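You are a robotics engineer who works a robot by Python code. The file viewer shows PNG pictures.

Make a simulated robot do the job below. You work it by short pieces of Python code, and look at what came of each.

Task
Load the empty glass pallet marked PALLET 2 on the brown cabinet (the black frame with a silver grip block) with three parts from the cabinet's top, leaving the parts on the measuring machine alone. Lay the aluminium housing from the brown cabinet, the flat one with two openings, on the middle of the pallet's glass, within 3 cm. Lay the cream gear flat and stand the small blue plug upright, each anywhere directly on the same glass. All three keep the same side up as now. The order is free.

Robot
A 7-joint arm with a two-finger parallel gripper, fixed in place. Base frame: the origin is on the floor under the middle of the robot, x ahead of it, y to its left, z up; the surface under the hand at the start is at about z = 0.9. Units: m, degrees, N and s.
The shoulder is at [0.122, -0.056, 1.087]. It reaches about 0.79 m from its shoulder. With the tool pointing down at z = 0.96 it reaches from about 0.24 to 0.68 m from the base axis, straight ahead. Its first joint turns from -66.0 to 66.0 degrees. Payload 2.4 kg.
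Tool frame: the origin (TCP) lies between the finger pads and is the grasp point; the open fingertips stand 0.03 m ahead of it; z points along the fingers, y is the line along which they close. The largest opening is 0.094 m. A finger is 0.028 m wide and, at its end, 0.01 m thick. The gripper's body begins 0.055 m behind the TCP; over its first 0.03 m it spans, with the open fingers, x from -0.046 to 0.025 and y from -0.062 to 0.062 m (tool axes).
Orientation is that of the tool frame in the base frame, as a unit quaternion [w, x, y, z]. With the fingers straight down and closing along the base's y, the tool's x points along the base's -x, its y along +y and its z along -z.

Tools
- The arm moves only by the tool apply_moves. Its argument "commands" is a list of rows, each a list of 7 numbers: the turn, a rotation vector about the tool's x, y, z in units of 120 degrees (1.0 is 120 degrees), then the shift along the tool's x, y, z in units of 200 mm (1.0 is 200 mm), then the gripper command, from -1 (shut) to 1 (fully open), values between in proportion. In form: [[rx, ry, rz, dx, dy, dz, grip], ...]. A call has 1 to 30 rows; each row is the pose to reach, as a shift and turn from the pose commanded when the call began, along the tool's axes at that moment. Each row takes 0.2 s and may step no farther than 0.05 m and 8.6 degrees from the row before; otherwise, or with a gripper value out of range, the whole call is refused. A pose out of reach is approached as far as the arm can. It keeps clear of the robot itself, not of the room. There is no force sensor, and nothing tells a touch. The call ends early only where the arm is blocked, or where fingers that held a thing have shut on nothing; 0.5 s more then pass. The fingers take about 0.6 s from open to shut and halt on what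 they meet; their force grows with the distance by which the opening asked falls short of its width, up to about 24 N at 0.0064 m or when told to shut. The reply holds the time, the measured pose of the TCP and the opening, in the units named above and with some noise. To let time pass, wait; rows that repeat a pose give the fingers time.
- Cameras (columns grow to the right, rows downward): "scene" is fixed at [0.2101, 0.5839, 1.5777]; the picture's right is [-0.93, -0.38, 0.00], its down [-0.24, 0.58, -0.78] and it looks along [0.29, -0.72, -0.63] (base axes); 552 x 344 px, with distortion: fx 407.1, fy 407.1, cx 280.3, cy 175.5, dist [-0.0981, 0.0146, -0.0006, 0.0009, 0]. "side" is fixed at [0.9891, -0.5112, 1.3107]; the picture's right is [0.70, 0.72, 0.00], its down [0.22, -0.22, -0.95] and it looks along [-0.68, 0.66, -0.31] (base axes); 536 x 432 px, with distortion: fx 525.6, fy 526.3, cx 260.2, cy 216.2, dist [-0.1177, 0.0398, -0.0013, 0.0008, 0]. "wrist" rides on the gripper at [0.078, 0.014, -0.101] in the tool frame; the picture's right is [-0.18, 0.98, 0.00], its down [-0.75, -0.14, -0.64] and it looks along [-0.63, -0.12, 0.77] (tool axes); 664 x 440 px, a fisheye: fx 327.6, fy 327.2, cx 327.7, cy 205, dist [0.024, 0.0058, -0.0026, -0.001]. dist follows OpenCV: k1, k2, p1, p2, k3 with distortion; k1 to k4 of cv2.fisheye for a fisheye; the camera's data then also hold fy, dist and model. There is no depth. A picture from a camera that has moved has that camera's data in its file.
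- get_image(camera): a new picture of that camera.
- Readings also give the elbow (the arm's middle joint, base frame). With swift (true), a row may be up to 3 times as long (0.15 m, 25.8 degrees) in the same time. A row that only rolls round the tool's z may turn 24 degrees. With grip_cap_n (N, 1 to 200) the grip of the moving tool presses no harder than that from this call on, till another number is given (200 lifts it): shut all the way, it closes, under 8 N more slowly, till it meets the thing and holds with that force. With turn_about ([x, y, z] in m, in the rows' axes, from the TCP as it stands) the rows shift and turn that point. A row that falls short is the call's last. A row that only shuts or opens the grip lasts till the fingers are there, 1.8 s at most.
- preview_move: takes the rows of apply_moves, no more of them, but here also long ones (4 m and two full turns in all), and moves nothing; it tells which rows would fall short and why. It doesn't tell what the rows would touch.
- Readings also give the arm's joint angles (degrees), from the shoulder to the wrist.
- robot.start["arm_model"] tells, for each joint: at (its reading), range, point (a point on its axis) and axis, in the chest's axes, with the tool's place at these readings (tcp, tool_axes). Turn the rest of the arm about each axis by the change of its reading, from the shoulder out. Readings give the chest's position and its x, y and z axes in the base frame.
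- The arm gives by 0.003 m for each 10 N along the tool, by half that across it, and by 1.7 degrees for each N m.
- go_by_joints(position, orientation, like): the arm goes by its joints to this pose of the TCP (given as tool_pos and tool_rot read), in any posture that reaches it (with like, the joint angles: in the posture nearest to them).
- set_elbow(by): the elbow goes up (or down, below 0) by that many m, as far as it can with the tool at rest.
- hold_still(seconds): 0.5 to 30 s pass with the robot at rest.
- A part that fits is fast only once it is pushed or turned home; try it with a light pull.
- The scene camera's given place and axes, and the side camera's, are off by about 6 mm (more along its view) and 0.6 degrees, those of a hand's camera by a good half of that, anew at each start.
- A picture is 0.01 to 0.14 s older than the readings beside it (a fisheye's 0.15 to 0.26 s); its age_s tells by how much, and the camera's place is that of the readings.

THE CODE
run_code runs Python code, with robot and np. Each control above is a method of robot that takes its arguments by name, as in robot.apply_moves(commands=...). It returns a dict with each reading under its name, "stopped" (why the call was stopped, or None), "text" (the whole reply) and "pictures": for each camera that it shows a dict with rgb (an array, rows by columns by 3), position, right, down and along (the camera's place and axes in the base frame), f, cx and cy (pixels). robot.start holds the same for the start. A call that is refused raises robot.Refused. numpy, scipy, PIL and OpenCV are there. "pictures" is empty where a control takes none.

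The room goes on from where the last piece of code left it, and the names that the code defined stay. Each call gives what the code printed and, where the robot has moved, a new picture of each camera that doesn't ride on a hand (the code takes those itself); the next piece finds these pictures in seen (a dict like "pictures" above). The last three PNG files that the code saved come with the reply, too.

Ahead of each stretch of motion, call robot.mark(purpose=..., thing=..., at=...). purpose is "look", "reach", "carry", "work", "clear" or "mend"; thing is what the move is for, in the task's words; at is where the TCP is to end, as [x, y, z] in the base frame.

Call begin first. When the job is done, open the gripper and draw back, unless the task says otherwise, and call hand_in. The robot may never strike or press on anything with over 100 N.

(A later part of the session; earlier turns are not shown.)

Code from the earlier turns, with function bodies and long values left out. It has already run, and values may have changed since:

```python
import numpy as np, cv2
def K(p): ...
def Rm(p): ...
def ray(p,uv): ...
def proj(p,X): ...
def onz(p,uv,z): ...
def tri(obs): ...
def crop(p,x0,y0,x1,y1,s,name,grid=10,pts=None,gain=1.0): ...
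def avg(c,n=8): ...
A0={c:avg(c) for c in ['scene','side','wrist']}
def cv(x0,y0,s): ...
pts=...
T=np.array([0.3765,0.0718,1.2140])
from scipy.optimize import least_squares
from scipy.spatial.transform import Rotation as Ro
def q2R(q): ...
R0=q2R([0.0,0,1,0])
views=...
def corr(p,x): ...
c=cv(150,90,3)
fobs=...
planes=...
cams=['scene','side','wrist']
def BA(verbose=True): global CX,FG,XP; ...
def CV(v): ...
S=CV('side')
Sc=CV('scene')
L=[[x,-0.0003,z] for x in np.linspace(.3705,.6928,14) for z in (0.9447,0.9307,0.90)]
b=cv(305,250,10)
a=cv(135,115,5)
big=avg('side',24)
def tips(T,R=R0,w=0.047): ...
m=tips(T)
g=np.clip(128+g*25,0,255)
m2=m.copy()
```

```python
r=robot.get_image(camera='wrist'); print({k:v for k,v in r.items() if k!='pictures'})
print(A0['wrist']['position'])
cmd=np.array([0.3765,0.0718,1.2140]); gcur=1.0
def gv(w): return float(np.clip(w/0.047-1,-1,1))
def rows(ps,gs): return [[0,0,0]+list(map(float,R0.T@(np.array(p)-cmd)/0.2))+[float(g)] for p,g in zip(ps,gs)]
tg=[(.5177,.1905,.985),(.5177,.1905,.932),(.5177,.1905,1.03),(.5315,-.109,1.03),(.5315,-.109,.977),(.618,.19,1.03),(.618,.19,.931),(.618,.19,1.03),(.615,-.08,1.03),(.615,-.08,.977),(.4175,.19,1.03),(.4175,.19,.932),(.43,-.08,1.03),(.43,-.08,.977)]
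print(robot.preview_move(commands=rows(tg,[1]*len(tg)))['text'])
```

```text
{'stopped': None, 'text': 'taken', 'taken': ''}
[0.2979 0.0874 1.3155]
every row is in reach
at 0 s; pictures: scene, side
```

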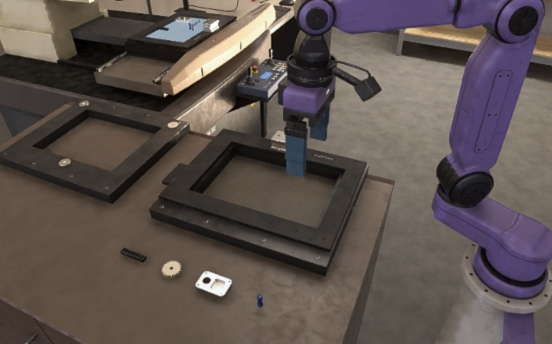

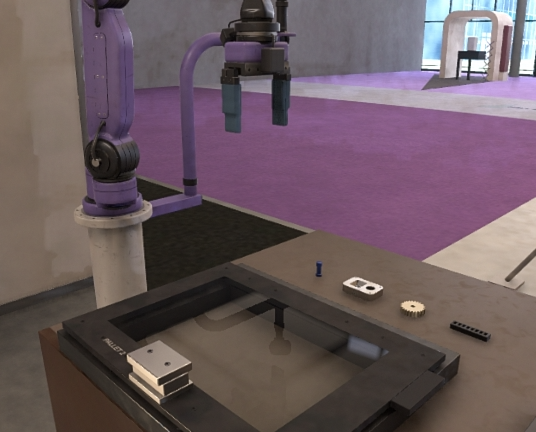

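```python
from math import comb
def bez(ctrl,n=400):
    ctrl=np.array(ctrl,float);t=np.linspace(0,1,n)[:,None];k=len(ctrl)-1
    return sum(comb(k,i)*t**i*(1-t)**(k-i)*ctrl[i] for i in range(k+1))
def timed(curve,vmax=0.22,nmin=3):
    s=np.r_[0,np.cumsum(np.linalg.norm(np.diff(curve,axis=0),axis=1))]
    n=max(nmin,int(np.ceil(s[-1]*1.5/vmax/0.2)))
    t=np.arange(1,n+1)/n; u=(3*t**2-2*t**3)*s[-1]
    return np.array([np.interp(u,s,curve[:,i]) for i in range(3)]).T
def send(ps,gs,**kw):
    global cmd,gcur,last
    last=robot.apply_moves(commands=rows(ps,gs),**kw)
    cmd=np.array(ps[-1],float); gcur=gs[-1]
    print('cmd',cmd.round(4),'| pos',last['tool_pos'],last['tool_rot'],'w',last['grip_width'],'t',last['time'],'stopped',last['stopped'],'j',last['joint angles'])
    return last
def snap(tag,n=6):
    for c in cams: views[c+tag]=dict(p=avg(c,n),cam=c)
goal=np.array([.5177,.1905,.985])
robot.mark(purpose='reach',thing='aluminium housing',at=[.5177,.1905,.932])
ps=timed(bez([cmd,goal+[0,0,.11],goal]))
send(ps,list(np.linspace(1,gv(.072),len(ps)+1)[1:]))
print(last['text'])
snap('1'); T1=np.array(last['tool_pos']);R1=q2R(last['tool_rot']);w1=last['grip_width']
Xs=np.array(list(XP.values()))
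allp=np.vstack([Xs,tips(T1,R1,w1/2)])
crop(views['wrist1']['p'],180,40,500,300,4,'a.png',20,pts=proj(CV('wrist1'),allp))
crop(views['side1']['p'],305,220,435,325,8,'b.png',10,pts=proj(CV('side1'),allp))
crop(views['scene1']['p'],150,220,275,315,8,'c.png',10,pts=proj(CV('scene1'),allp))
```

```text
cmd [0.5177 0.1905 0.985 ] | pos [0.5178, 0.1902, 0.9844] [0.002, 0.0, 1.0, -0.001] w 0.0723 t 2.7 stopped None j [12.8, -42.5, 41.4, 84.7, -0.1, 53.8, 29.7]
time: 2.7
tool_pos: [0.5178, 0.1902, 0.9844]
tool_rot: [0.002, 0.0, 1.0, -0.001]
grip_width: 0.0723
joint angles: [12.8, -42.5, 41.4, 84.7, -0.1, 53.8, 29.7]
elbow: [0.3147, 0.0763, 1.3209]
joints allow a turn about the tool's z of: [150.0, -200.0]
chest position: [-0.0, 0.0005, 1.1205]
chest axes: [[1.0, 0.0, 0.0], [0.0, 1.0, 0.0], [0.0, 0.0, 1.0]]
at 3 s; pictures: scene, side, a.png, b.png, c.png
```

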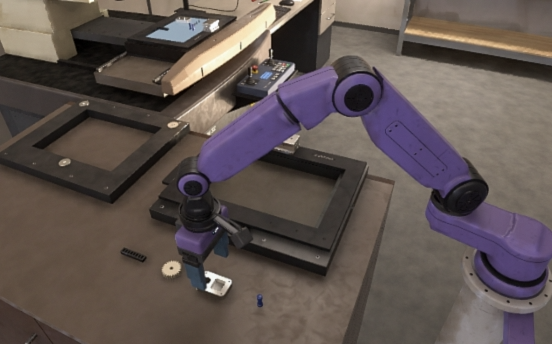

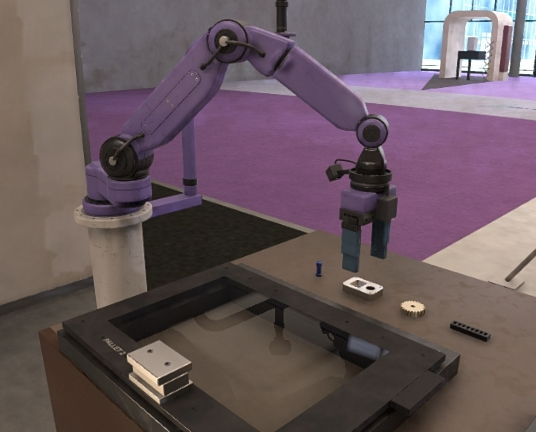

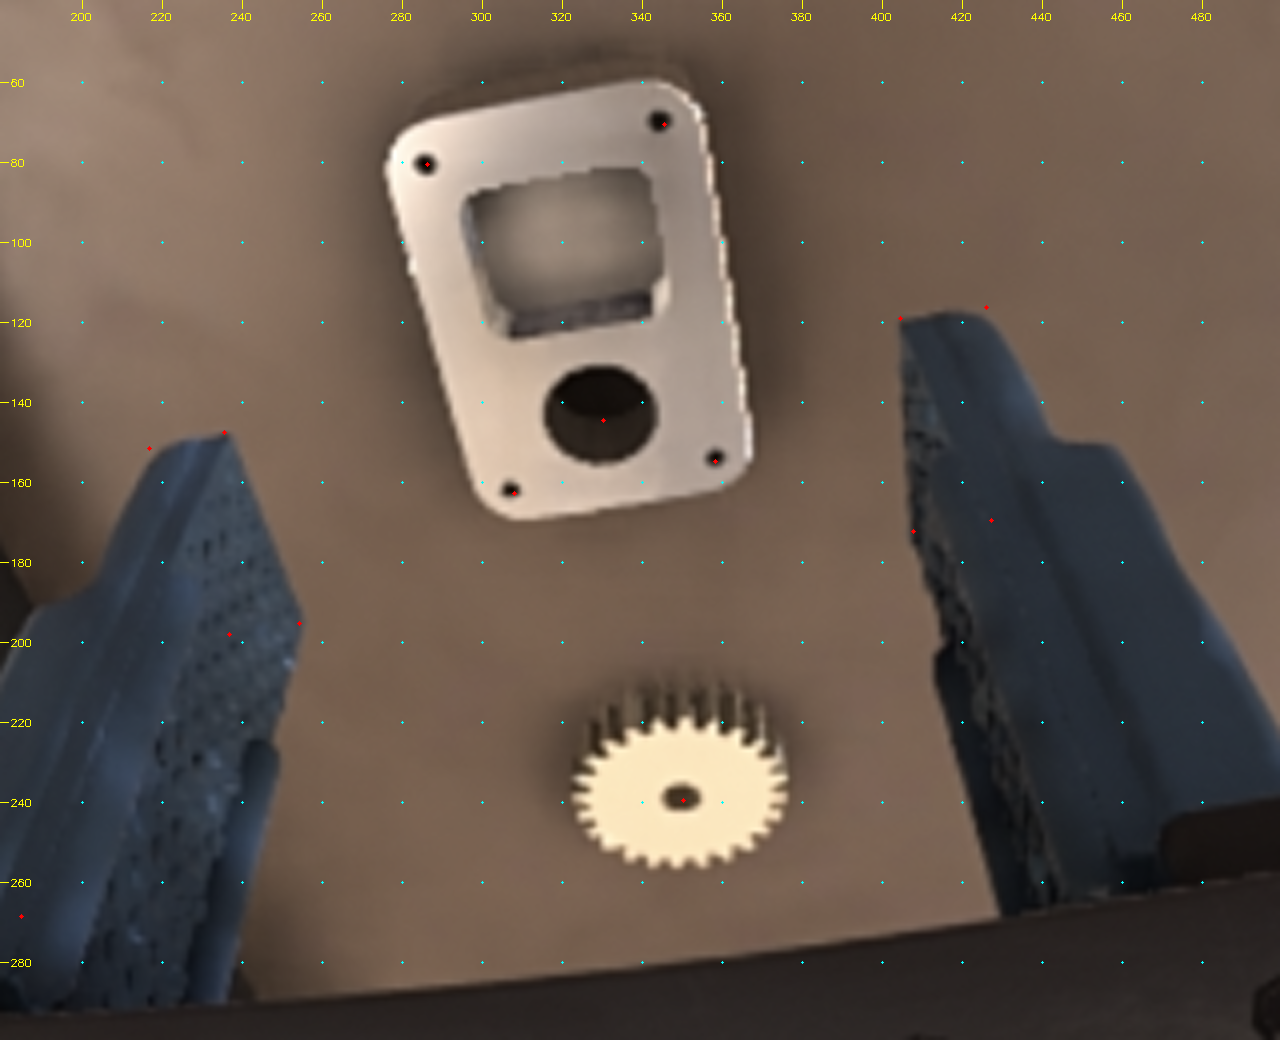

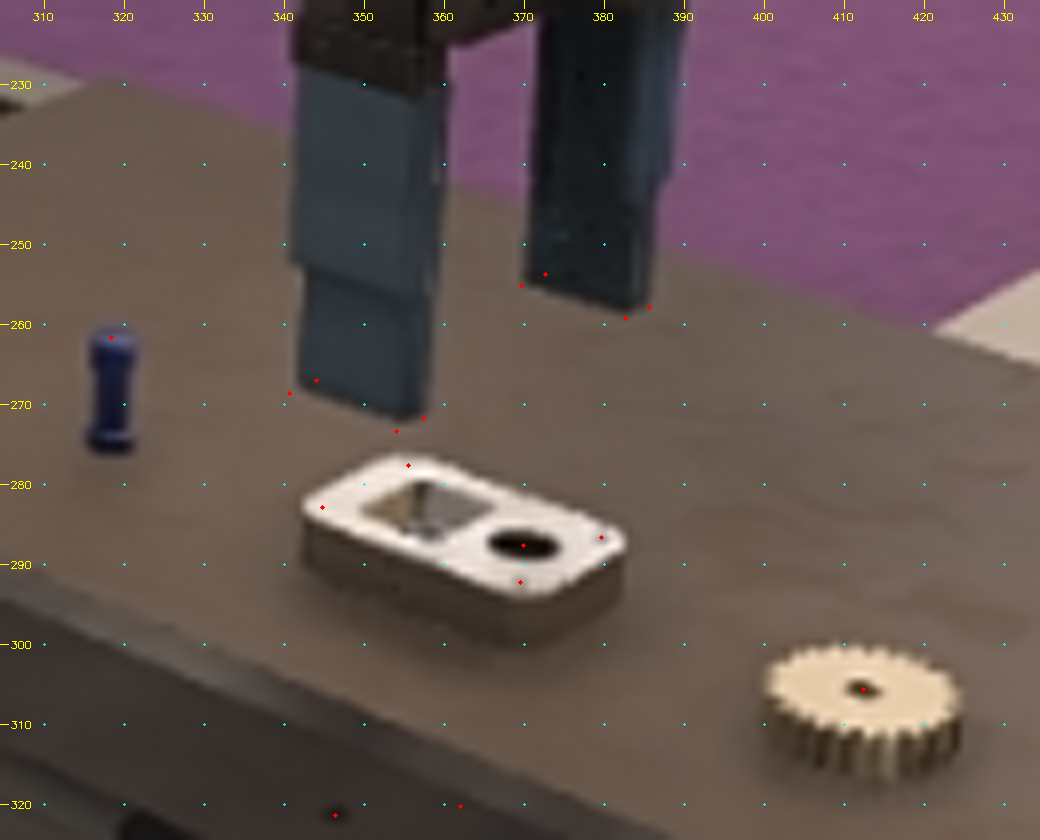

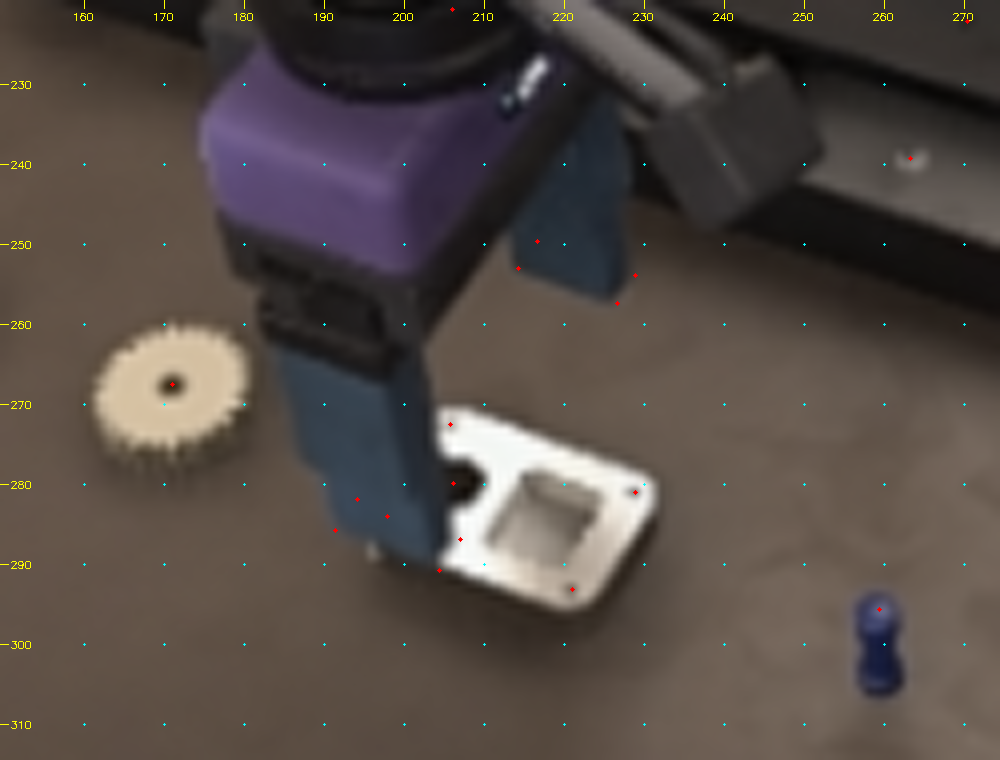

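```python
c=cv(180,40,4)
for n,uv in {'H--':c(426,164),'H-+':c(659,121),'H+-':c(511,489),'H++':c(715,458),'hole':c(601,416),'gear':c(681,797)}.items(): pts[n]['wrist1']=uv
BA(False)
for n in ['in--','in++','gear','hole','H--','H-+','H+-','H++','plugtop']: print(n,XP[n].round(4))
H=np.mean([XP[n] for n in ['H--','H-+','H+-','H++']],0); print(H)
assert np.linalg.norm(H-[.5177,.1905,.9139])<.003
gH=np.array([H[0],H[1],.9330])
ps=list(timed(bez([cmd,gH]),.10)); n=len(ps)
send(ps+[gH],[gcur]*n+[-1])
snap('2'); T2=np.array(last['tool_pos']);R2=q2R(last['tool_rot']);w2=last['grip_width']
allp=np.vstack([np.array(list(XP.values())),tips(T2,R2,w2/2)])
crop(views['wrist2']['p'],180,40,500,300,3,'a.png',20,pts=proj(CV('wrist2'),allp))
crop(views['side2']['p'],305,220,435,325,8,'b.png',10,pts=proj(CV('side2'),allp))
```

```text
in-- [ 0.3704 -0.218   0.9449]
in++ [ 0.6922 -0.001   0.9448]
gear [0.6172 0.1901 0.9098]
hole [0.5332 0.1903 0.9138]
H-- [0.4911 0.1748 0.9138]
H-+ [0.4912 0.2056 0.9139]
H+- [0.5431 0.1747 0.9138]
H++ [0.5431 0.2055 0.9138]
plugtop [0.4169 0.1902 0.9275]
[0.51712187 0.19016977 0.91383246]
cmd [0.5171 0.1902 0.933 ] | pos [0.5179, 0.1896, 0.9326] [0.002, 0.0, 1.0, 0.0] w 0.0418 t 5.1 stopped None j [12.9, -42.5, 47.2, 86.4, -0.1, 46.2, 29.7]
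at 5 s; pictures: scene, side, a.png, b.png
```

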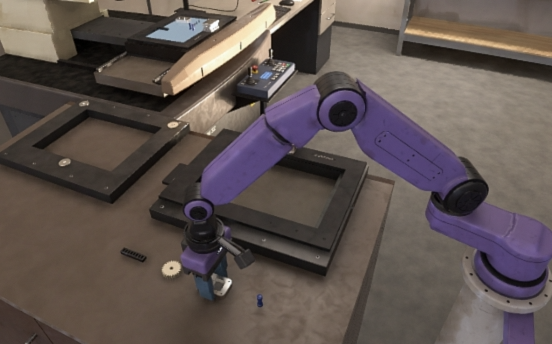

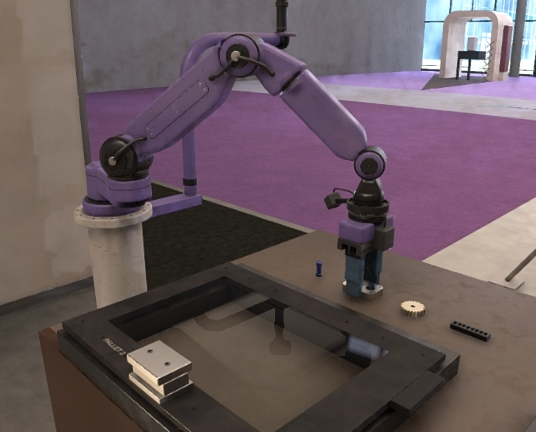

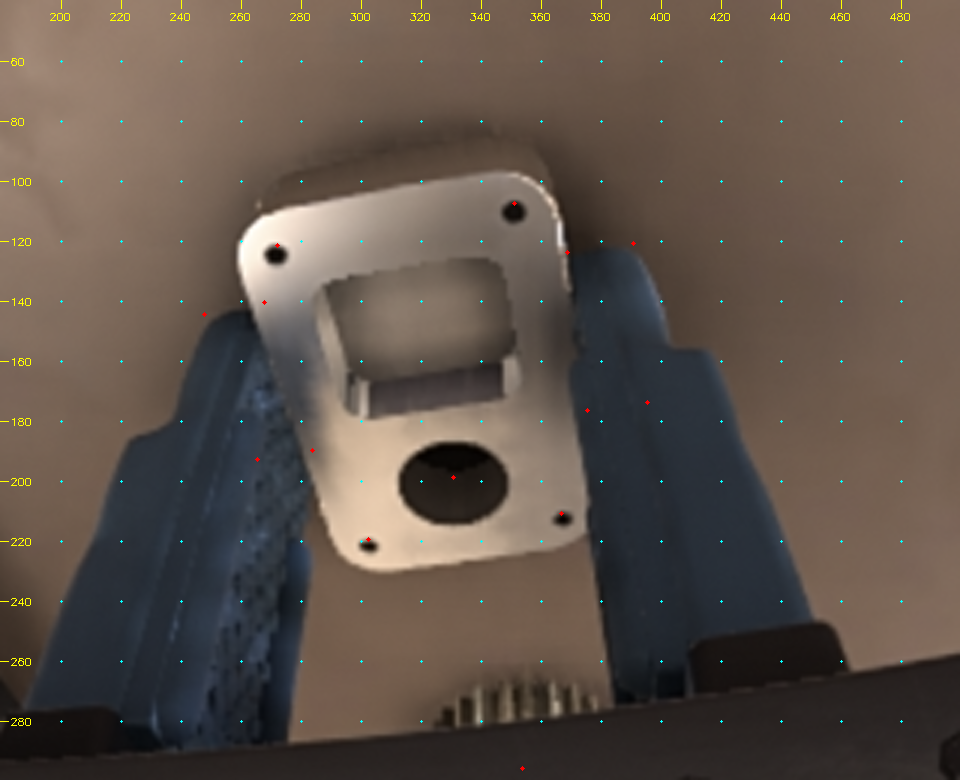

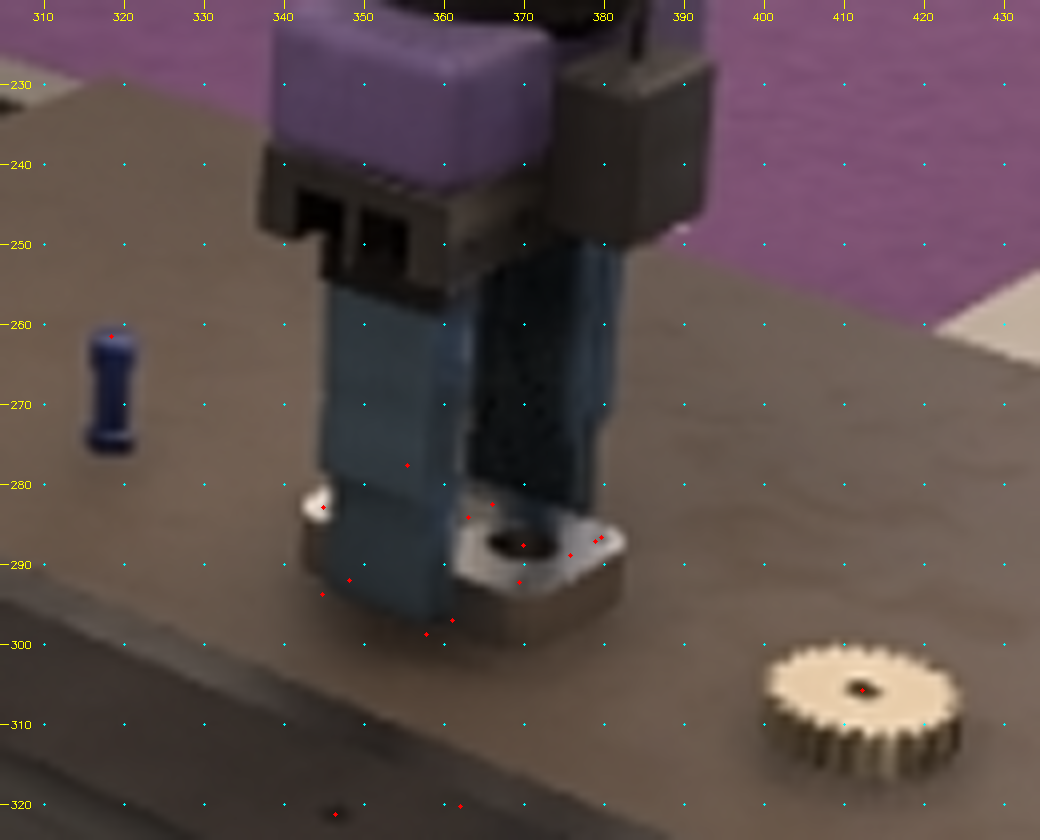

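```python
c=cv(180,40,3); W2=CV('wrist2')
e=onz(W2,c(400,187),.9138); o,d=ray(W2,c(400,139)); print('edge',e,'table',o+d*(e[0]-o[0])/d[0])
def arc(p0,p1,zt,up0=0.02,up1=0.02):
    p0=np.array(p0,float);p1=np.array(p1,float)
    a0=p0+[0,0,up0];a1=p1+[0,0,up1];m=(p0+p1)/2;m[2]=zt
    return np.vstack([bez([p0,a0],30),bez([a0,[p0[0],p0[1],zt],m])[1:],bez([m,[p1[0],p1[1],zt],a1])[1:],bez([a1,p1],30)[1:]])
pH=np.array([.5310,-.1090,.9330+.0447])
ps=list(timed(arc(cmd,pH+[0,0,.002],1.04),.22))+[pH]
print(np.round(ps,3))
robot.mark(purpose='carry',thing='aluminium housing',at=pH.tolist())
send(ps,[-1]*len(ps))
snap('3'); T3=np.array(last['tool_pos']);R3=q2R(last['tool_rot']);w3=last['grip_width']
hp=np.array([XP[n] for n in ['H--','H-+','H+-','H++','hole']])+pH-gH
allp=np.vstack([hp,tips(T3,R3,w3/2)])
crop(views['wrist3']['p'],180,40,500,300,3,'a.png',20,pts=proj(CV('wrist3'),allp))
crop(views['side3']['p'],195,280,305,370,10,'b.png',10,pts=proj(CV('side3'),allp),gain=1.5)
```

```text
edge [0.48640186 0.19195016 0.9138    ] table [0.48640186 0.19109392 0.89500684]
[[ 0.517  0.19   0.939]
 [ 0.517  0.19   0.955]
 [ 0.517  0.186  0.98 ]
 [ 0.518  0.169  1.006]
 [ 0.52   0.137  1.026]
 [ 0.521  0.098  1.036]
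 [ 0.523  0.056  1.04 ]
 [ 0.525  0.013  1.04 ]
 [ 0.527 -0.027  1.037]
 [ 0.529 -0.064  1.032]
 [ 0.53  -0.094  1.021]
 [ 0.531 -0.109  1.002]
 [ 0.531 -0.109  0.986]
 [ 0.531 -0.109  0.98 ]
 [ 0.531 -0.109  0.978]]
cmd [ 0.531  -0.109   0.9777] | pos [0.5315, -0.1085, 0.9785] [0.002, -0.001, 1.0, 0.0] w 0.0418 t 8.5 stopped None j [36.5, -32.5, 38.6, 91.9, 0.0, 49.4, -4.0]
at 9 s; pictures: scene, side, a.png, b.png
```

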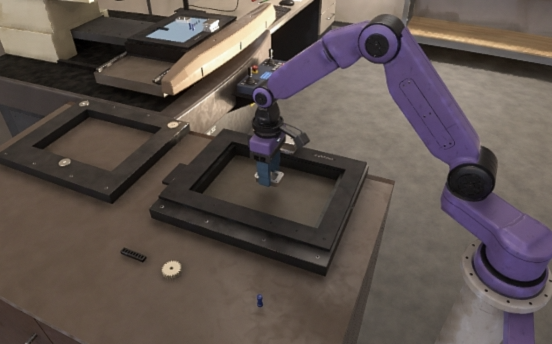

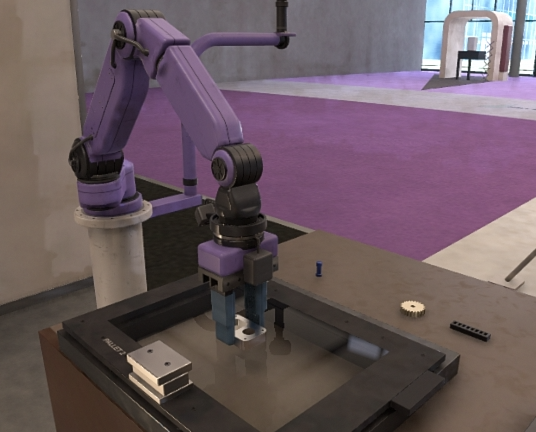

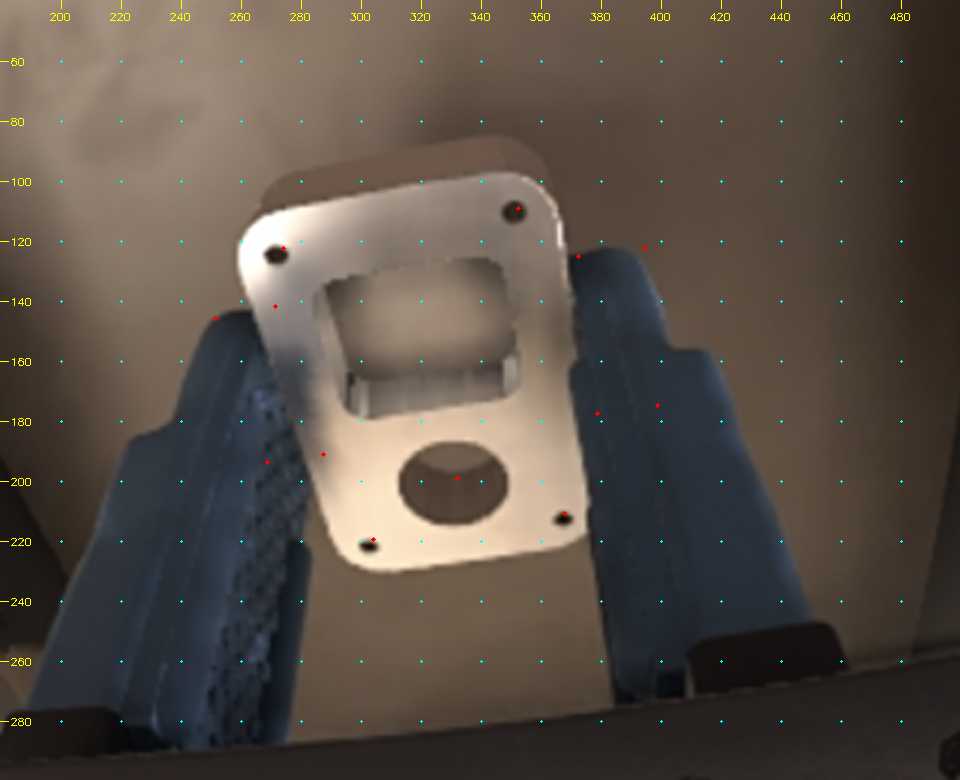

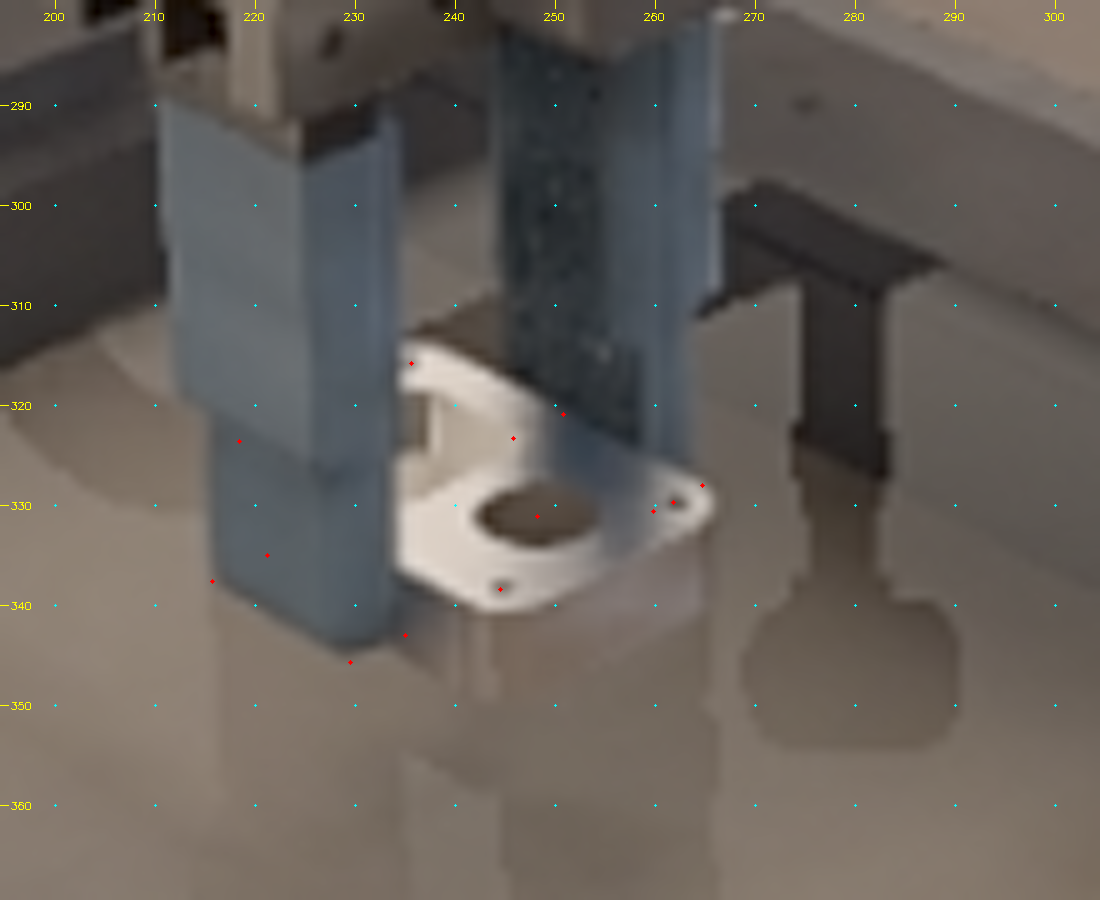

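```python
big=avg('side',24); S=CV('side3')
x=big['rgb'].copy(); reg=x[335:365,232:268]; lo=np.percentile(reg,3,axis=(0,1)); 
x=np.clip((x-lo+8)*6,0,255)
cn=pH-gH+np.array([H[0]+.0305,H[1]-.0200,0]); cn2=pH-gH+np.array([H[0]+.0305,H[1]+.0200,0])
pp=[[q[0],q[1],z] for q in (cn,cn2) for z in (.9587,.9448,.9309)]
crop(x,205,315,280,375,14,'a.png',0,pts=proj(S,pp))
```

```text
at 9 s; pictures: a.png
```

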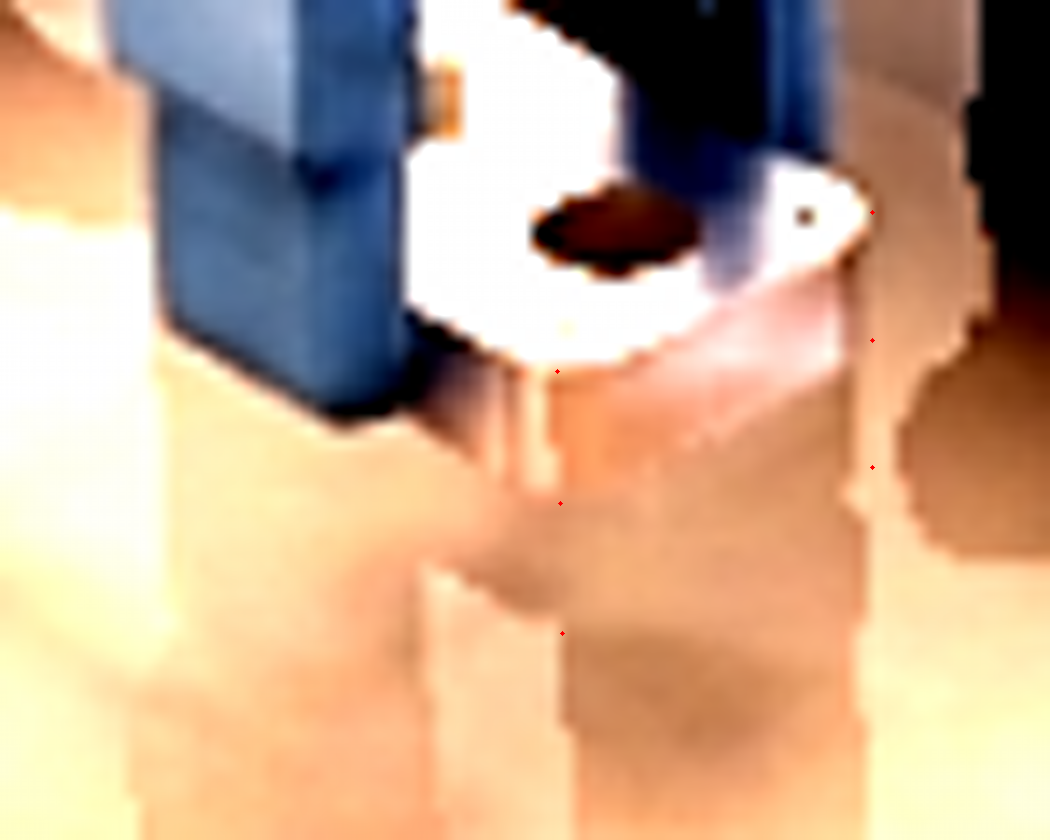

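```python
up=cmd+[0,0,.03]
robot.mark(purpose='clear',thing='aluminium housing',at=up.tolist())
ps=[cmd.copy()]+list(timed(bez([cmd,up]),.15,2))
send(ps,[gv(.066)]*len(ps))
gG=np.array([XP['gear'][0]+.0003,XP['gear'][1],.9320])
robot.mark(purpose='reach',thing='cream gear',at=gG.tolist())
goal=gG+[0,0,.035]
ps=list(timed(bez([cmd,cmd+[0,0.01,.04],goal+[0,0,.11],goal]),.25)); print(np.round(ps,3))
send(ps,[gcur]*len(ps))
snap('4'); T4=np.array(last['tool_pos']);R4=q2R(last['tool_rot']);w4=last['grip_width']
allp=np.vstack([hp,[XP['gear']],tips(T4,R4,w4/2)])
crop(views['wrist4']['p'],180,40,500,300,3,'a.png',20,pts=proj(CV('wrist4'),allp))
crop(views['side4']['p'],195,250,445,370,5,'b.png',20,pts=proj(CV('side4'),allp),gain=1.3)
```

```text
cmd [ 0.531  -0.109   1.0077] | pos [0.5298, -0.1091, 1.0076] [0.002, -0.001, 1.0, 0.0] w 0.0652 t 10.0 stopped None j [36.0, -31.9, 35.2, 90.6, 0.0, 54.0, -4.2]
[[ 0.532 -0.105  1.014]
 [ 0.537 -0.085  1.025]
 [ 0.546 -0.054  1.035]
 [ 0.557 -0.014  1.041]
 [ 0.57   0.03   1.044]
 [ 0.584  0.077  1.042]
 [ 0.597  0.121  1.034]
 [ 0.608  0.158  1.019]
 [ 0.615  0.182  0.996]
 [ 0.617  0.19   0.975]
 [ 0.617  0.19   0.967]]
cmd [0.6175 0.1901 0.967 ] | pos [0.6192, 0.1893, 0.9682] [0.001, 0.0, 1.0, 0.0] w 0.0652 t 12.6 stopped None j [5.1, -27.8, 60.1, 51.9, -0.1, 67.9, 22.7]
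at 13 s; pictures: scene, side, a.png, b.png
```

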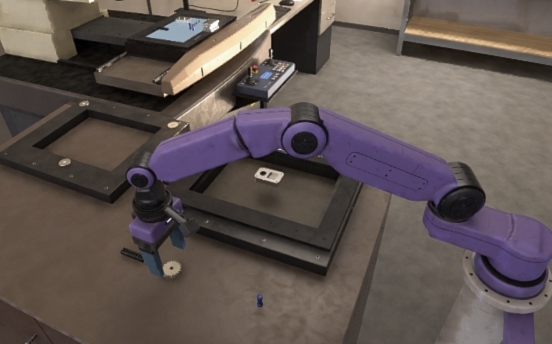

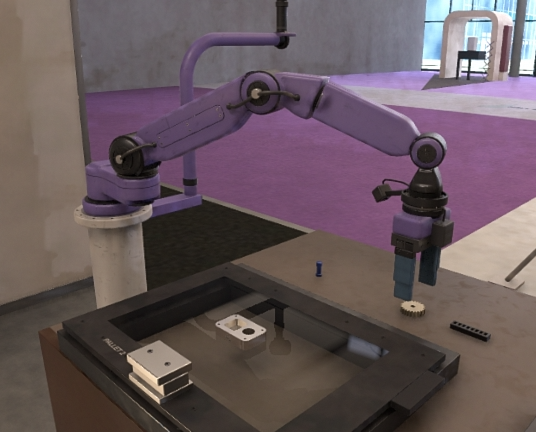

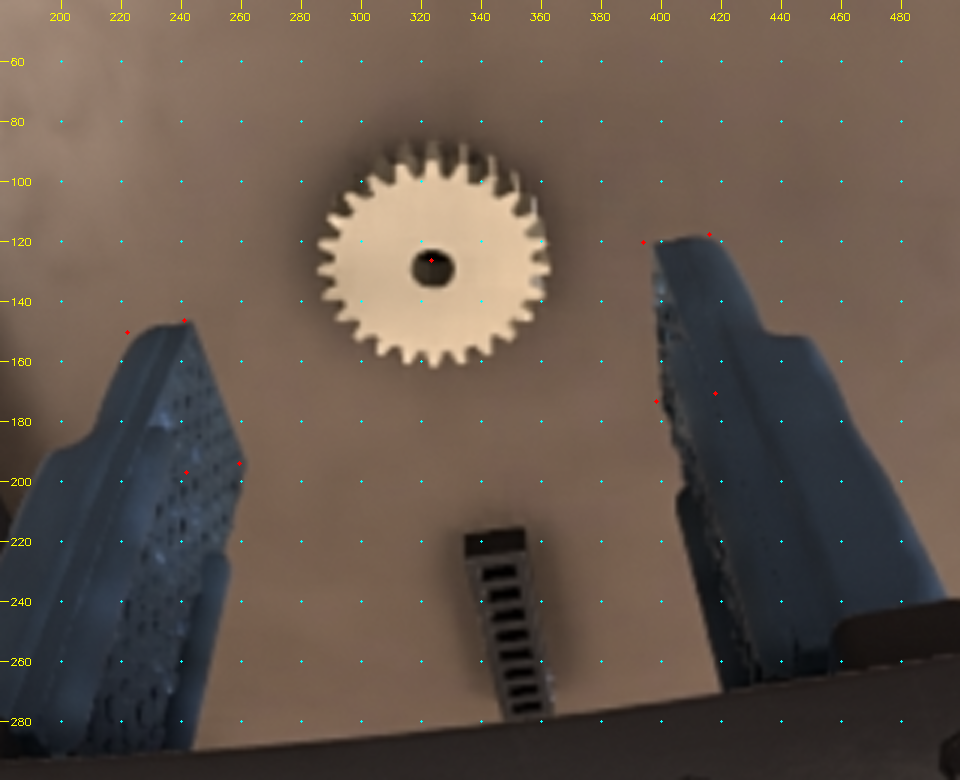

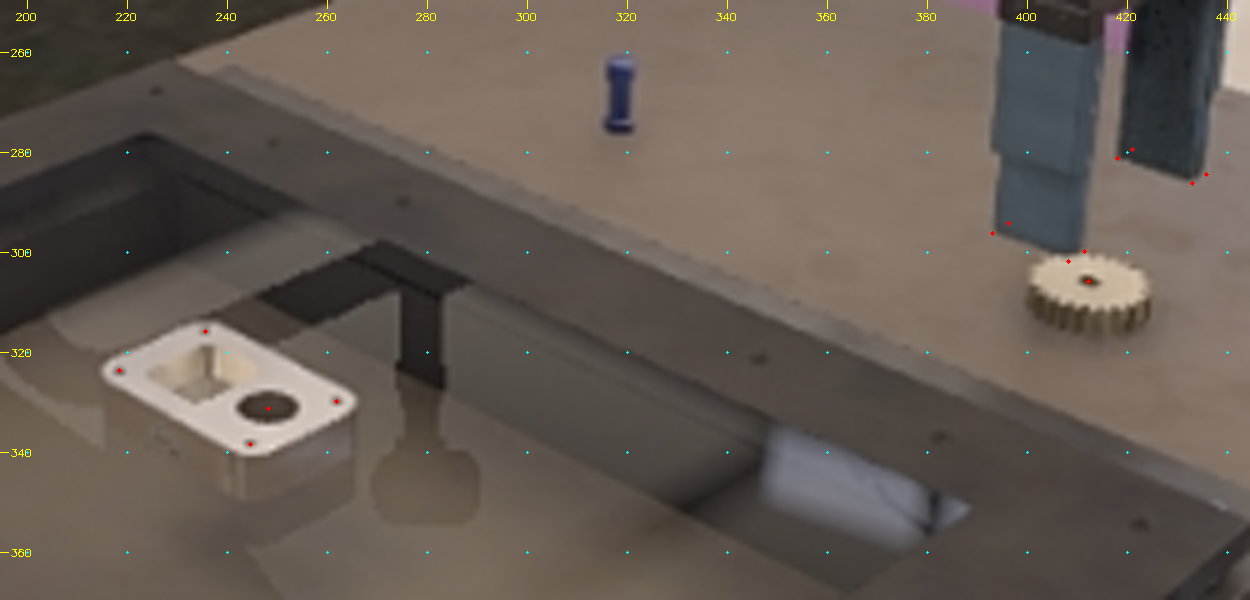

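```python
c=cv(180,40,3); print(onz(CV('wrist4'),c(433,269),.91), views['wrist4']['p']['position'])
gG=np.array([.6175,.1902,.9315])
ps=list(timed(bez([cmd,gG]),.08)); n=len(ps)
send(ps+[gG],[gcur]*n+[-1])
snap('5'); T5=np.array(last['tool_pos']);R5=q2R(last['tool_rot']);w5=last['grip_width']
allp=np.vstack([[XP['gear']],tips(T5,R5,w5/2)])
crop(views['wrist5']['p'],180,40,500,300,3,'a.png',20,pts=proj(CV('wrist5'),allp))
crop(views['side5']['p'],370,260,470,345,8,'b.png',10,pts=proj(CV('side5'),allp))
```

```text
[0.6188178 0.1901045 0.91     ] [0.541  0.2059 1.0691]
cmd [0.6175 0.1902 0.9315] | pos [0.6193, 0.1898, 0.9323] [0.001, 0.0, 1.0, 0.0] w 0.0389 t 14.5 stopped None j [7.7, -30.9, 64.1, 51.6, -0.1, 64.2, 23.3]
at 15 s; pictures: scene, side, a.png, b.png
```

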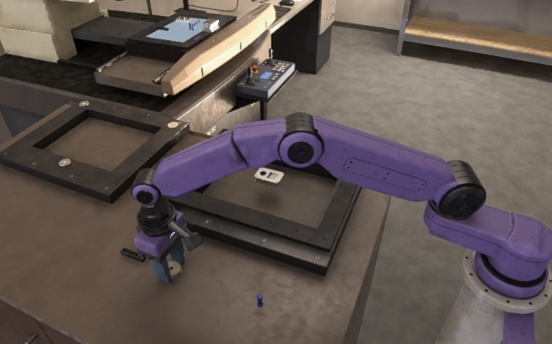

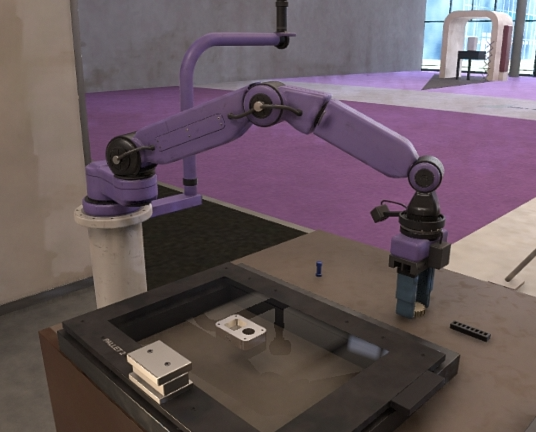

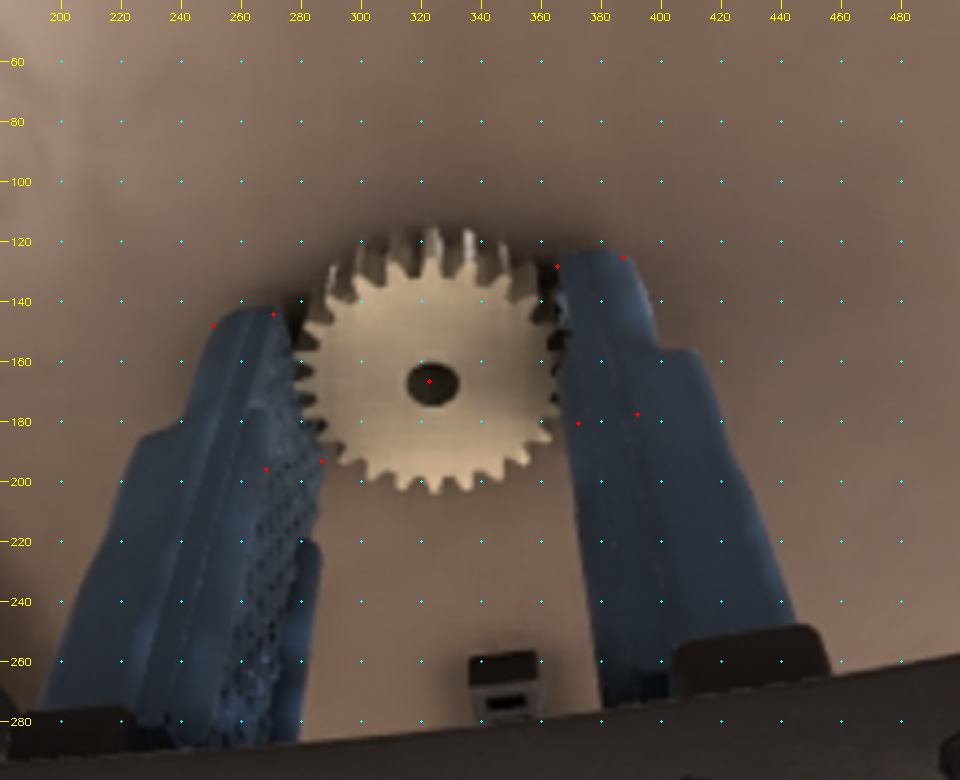

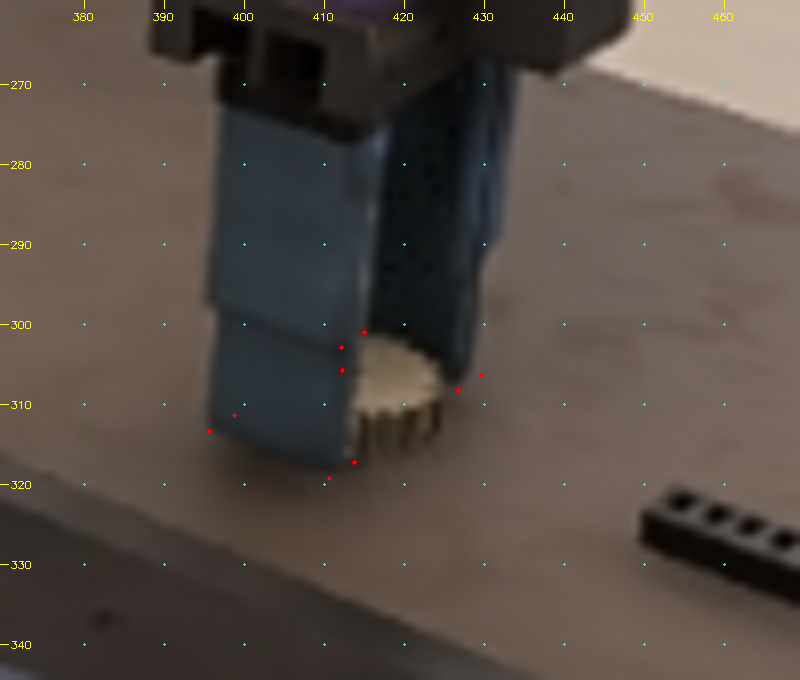

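```python
pG=np.array([.622,-.080,.9315+.0447])
ps=list(timed(arc(cmd,pG+[0,0,.002],1.035),.22))+[pG]
robot.mark(purpose='carry',thing='cream gear',at=pG.tolist())
send(ps,[-1]*len(ps))
snap('6'); T6=np.array(last['tool_pos']);R6=q2R(last['tool_rot']);w6=last['grip_width']
gp=XP['gear']+pG-gG
fr=gp+[.013,-.015,0]
allp=np.vstack([[gp],[[fr[0],fr[1],z] for z in(.9548,.9448,.9348)]])
crop(views['wrist6']['p'],180,40,500,300,3,'a.png',20,pts=proj(CV('wrist6'),allp[:1]))
u=proj(CV('side6'),gp)[0].astype(int)
crop(views['side6']['p'],u[0]-50,u[1]-45,u[0]+50,u[1]+45,9,'b.png',10,pts=proj(CV('side6'),allp),gain=1.4)
```

```text
cmd [ 0.622  -0.08    0.9762] | pos [0.6212, -0.08, 0.9774] [0.001, 0.0, 1.0, 0.0] w 0.0389 t 17.6 stopped None j [28.3, -26.5, 53.9, 62.3, 0.0, 63.7, -1.9]
at 18 s; pictures: scene, side, a.png, b.png
```

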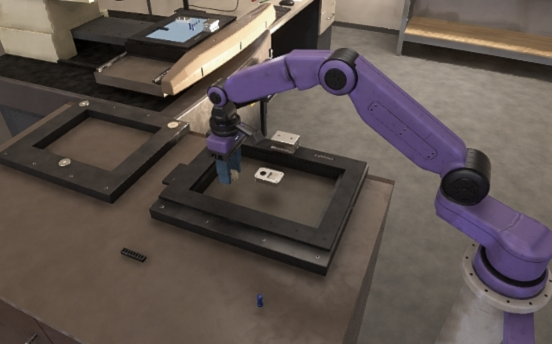

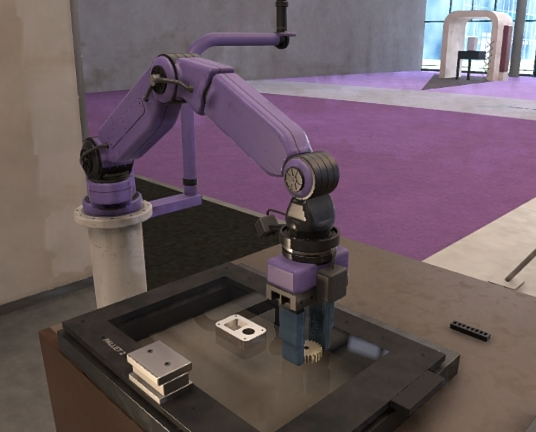

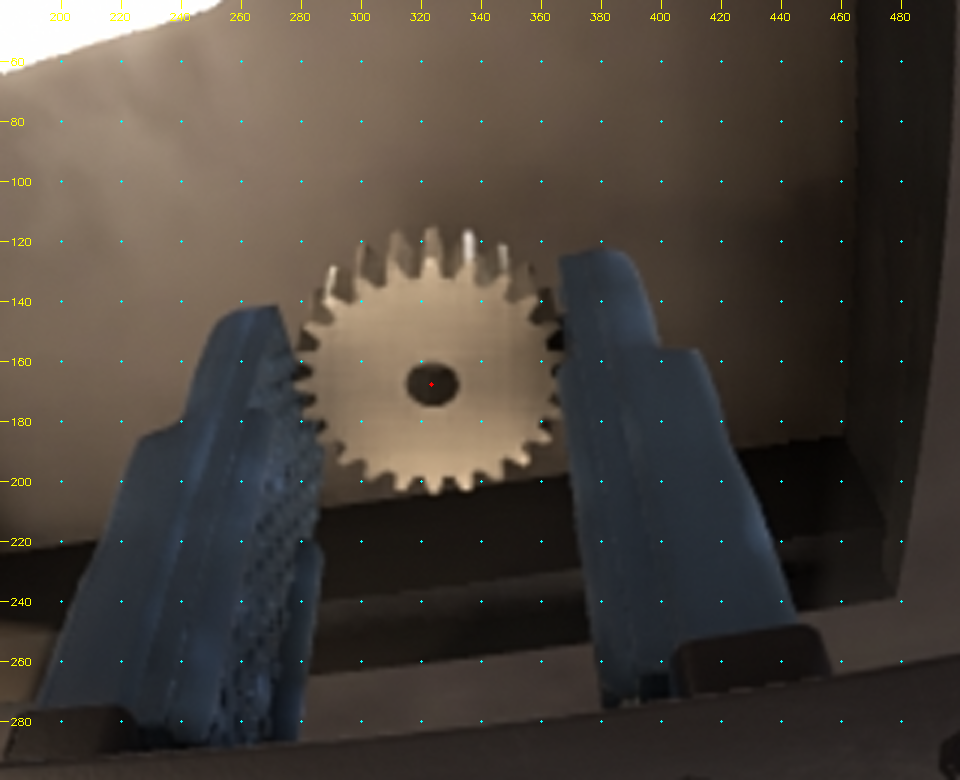

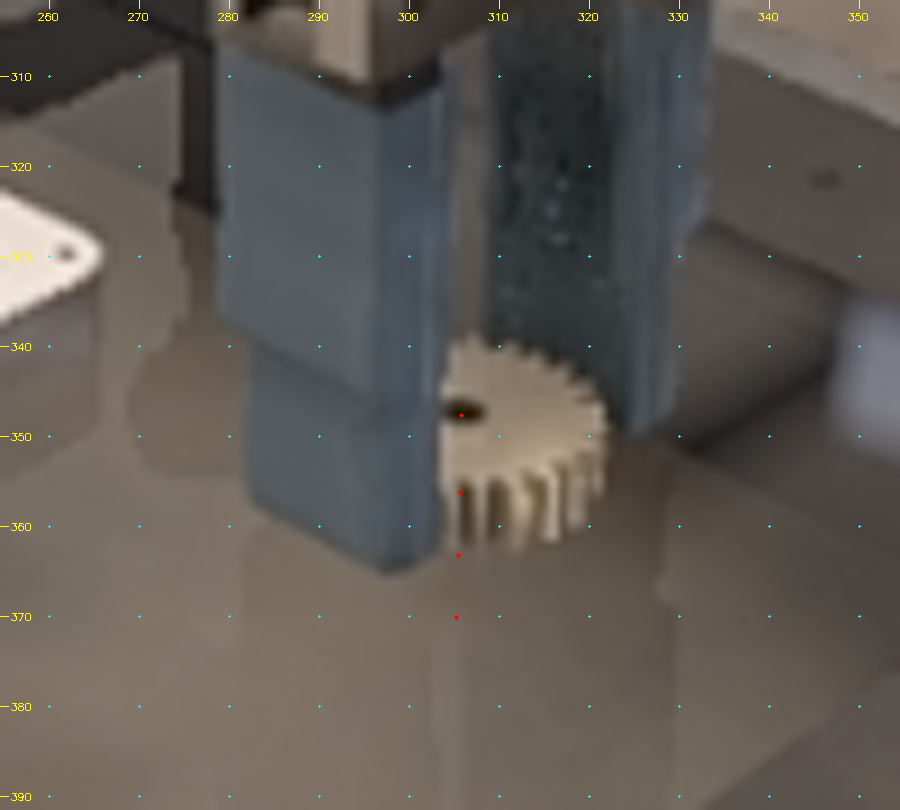

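```python
up=cmd+[0,0,.03]
robot.mark(purpose='clear',thing='cream gear',at=up.tolist())
ps=[cmd.copy()]+list(timed(bez([cmd,up]),.15,2))
send(ps,[gv(.060)]*len(ps))
gP=np.array([.4172,.1902,.935])
robot.mark(purpose='reach',thing='small blue plug',at=gP.tolist())
goal=np.array([gP[0],gP[1],.980])
ps=list(timed(bez([cmd,cmd+[0,0.01,.04],goal+[0,0,.09],goal]),.25))
send(ps,list(np.linspace(gcur,gv(.040),len(ps)+1)[1:]))
snap('7'); T7=np.array(last['tool_pos']);R7=q2R(last['tool_rot']);w7=last['grip_width']
pt=XP['plugtop']
allp=np.vstack([hp,[gp,pt,[pt[0],pt[1],.9]],tips(T7,R7,w7/2)])
crop(views['wrist7']['p'],240,60,410,210,6,'a.png',10,pts=proj(CV('wrist7'),allp),gain=1.3)
crop(views['side7']['p'],195,220,365,380,6,'b.png',20,pts=proj(CV('side7'),allp),gain=1.3)
```

```text
cmd [ 0.622  -0.08    1.0062] | pos [0.6218, -0.0798, 1.0075] [0.002, 0.0, 1.0, 0.0] w 0.0598 t 19.0 stopped None j [27.6, -25.6, 51.3, 60.8, 0.0, 67.7, -2.1]
cmd [0.4172 0.1902 0.98  ] | pos [0.4169, 0.1899, 0.9805] [-0.001, 0.0, 1.0, -0.002] w 0.0399 t 21.8 stopped None j [16.1, -54.3, 29.7, 108.1, -0.1, 42.5, 38.4]
at 22 s; pictures: scene, side, a.png, b.png
```

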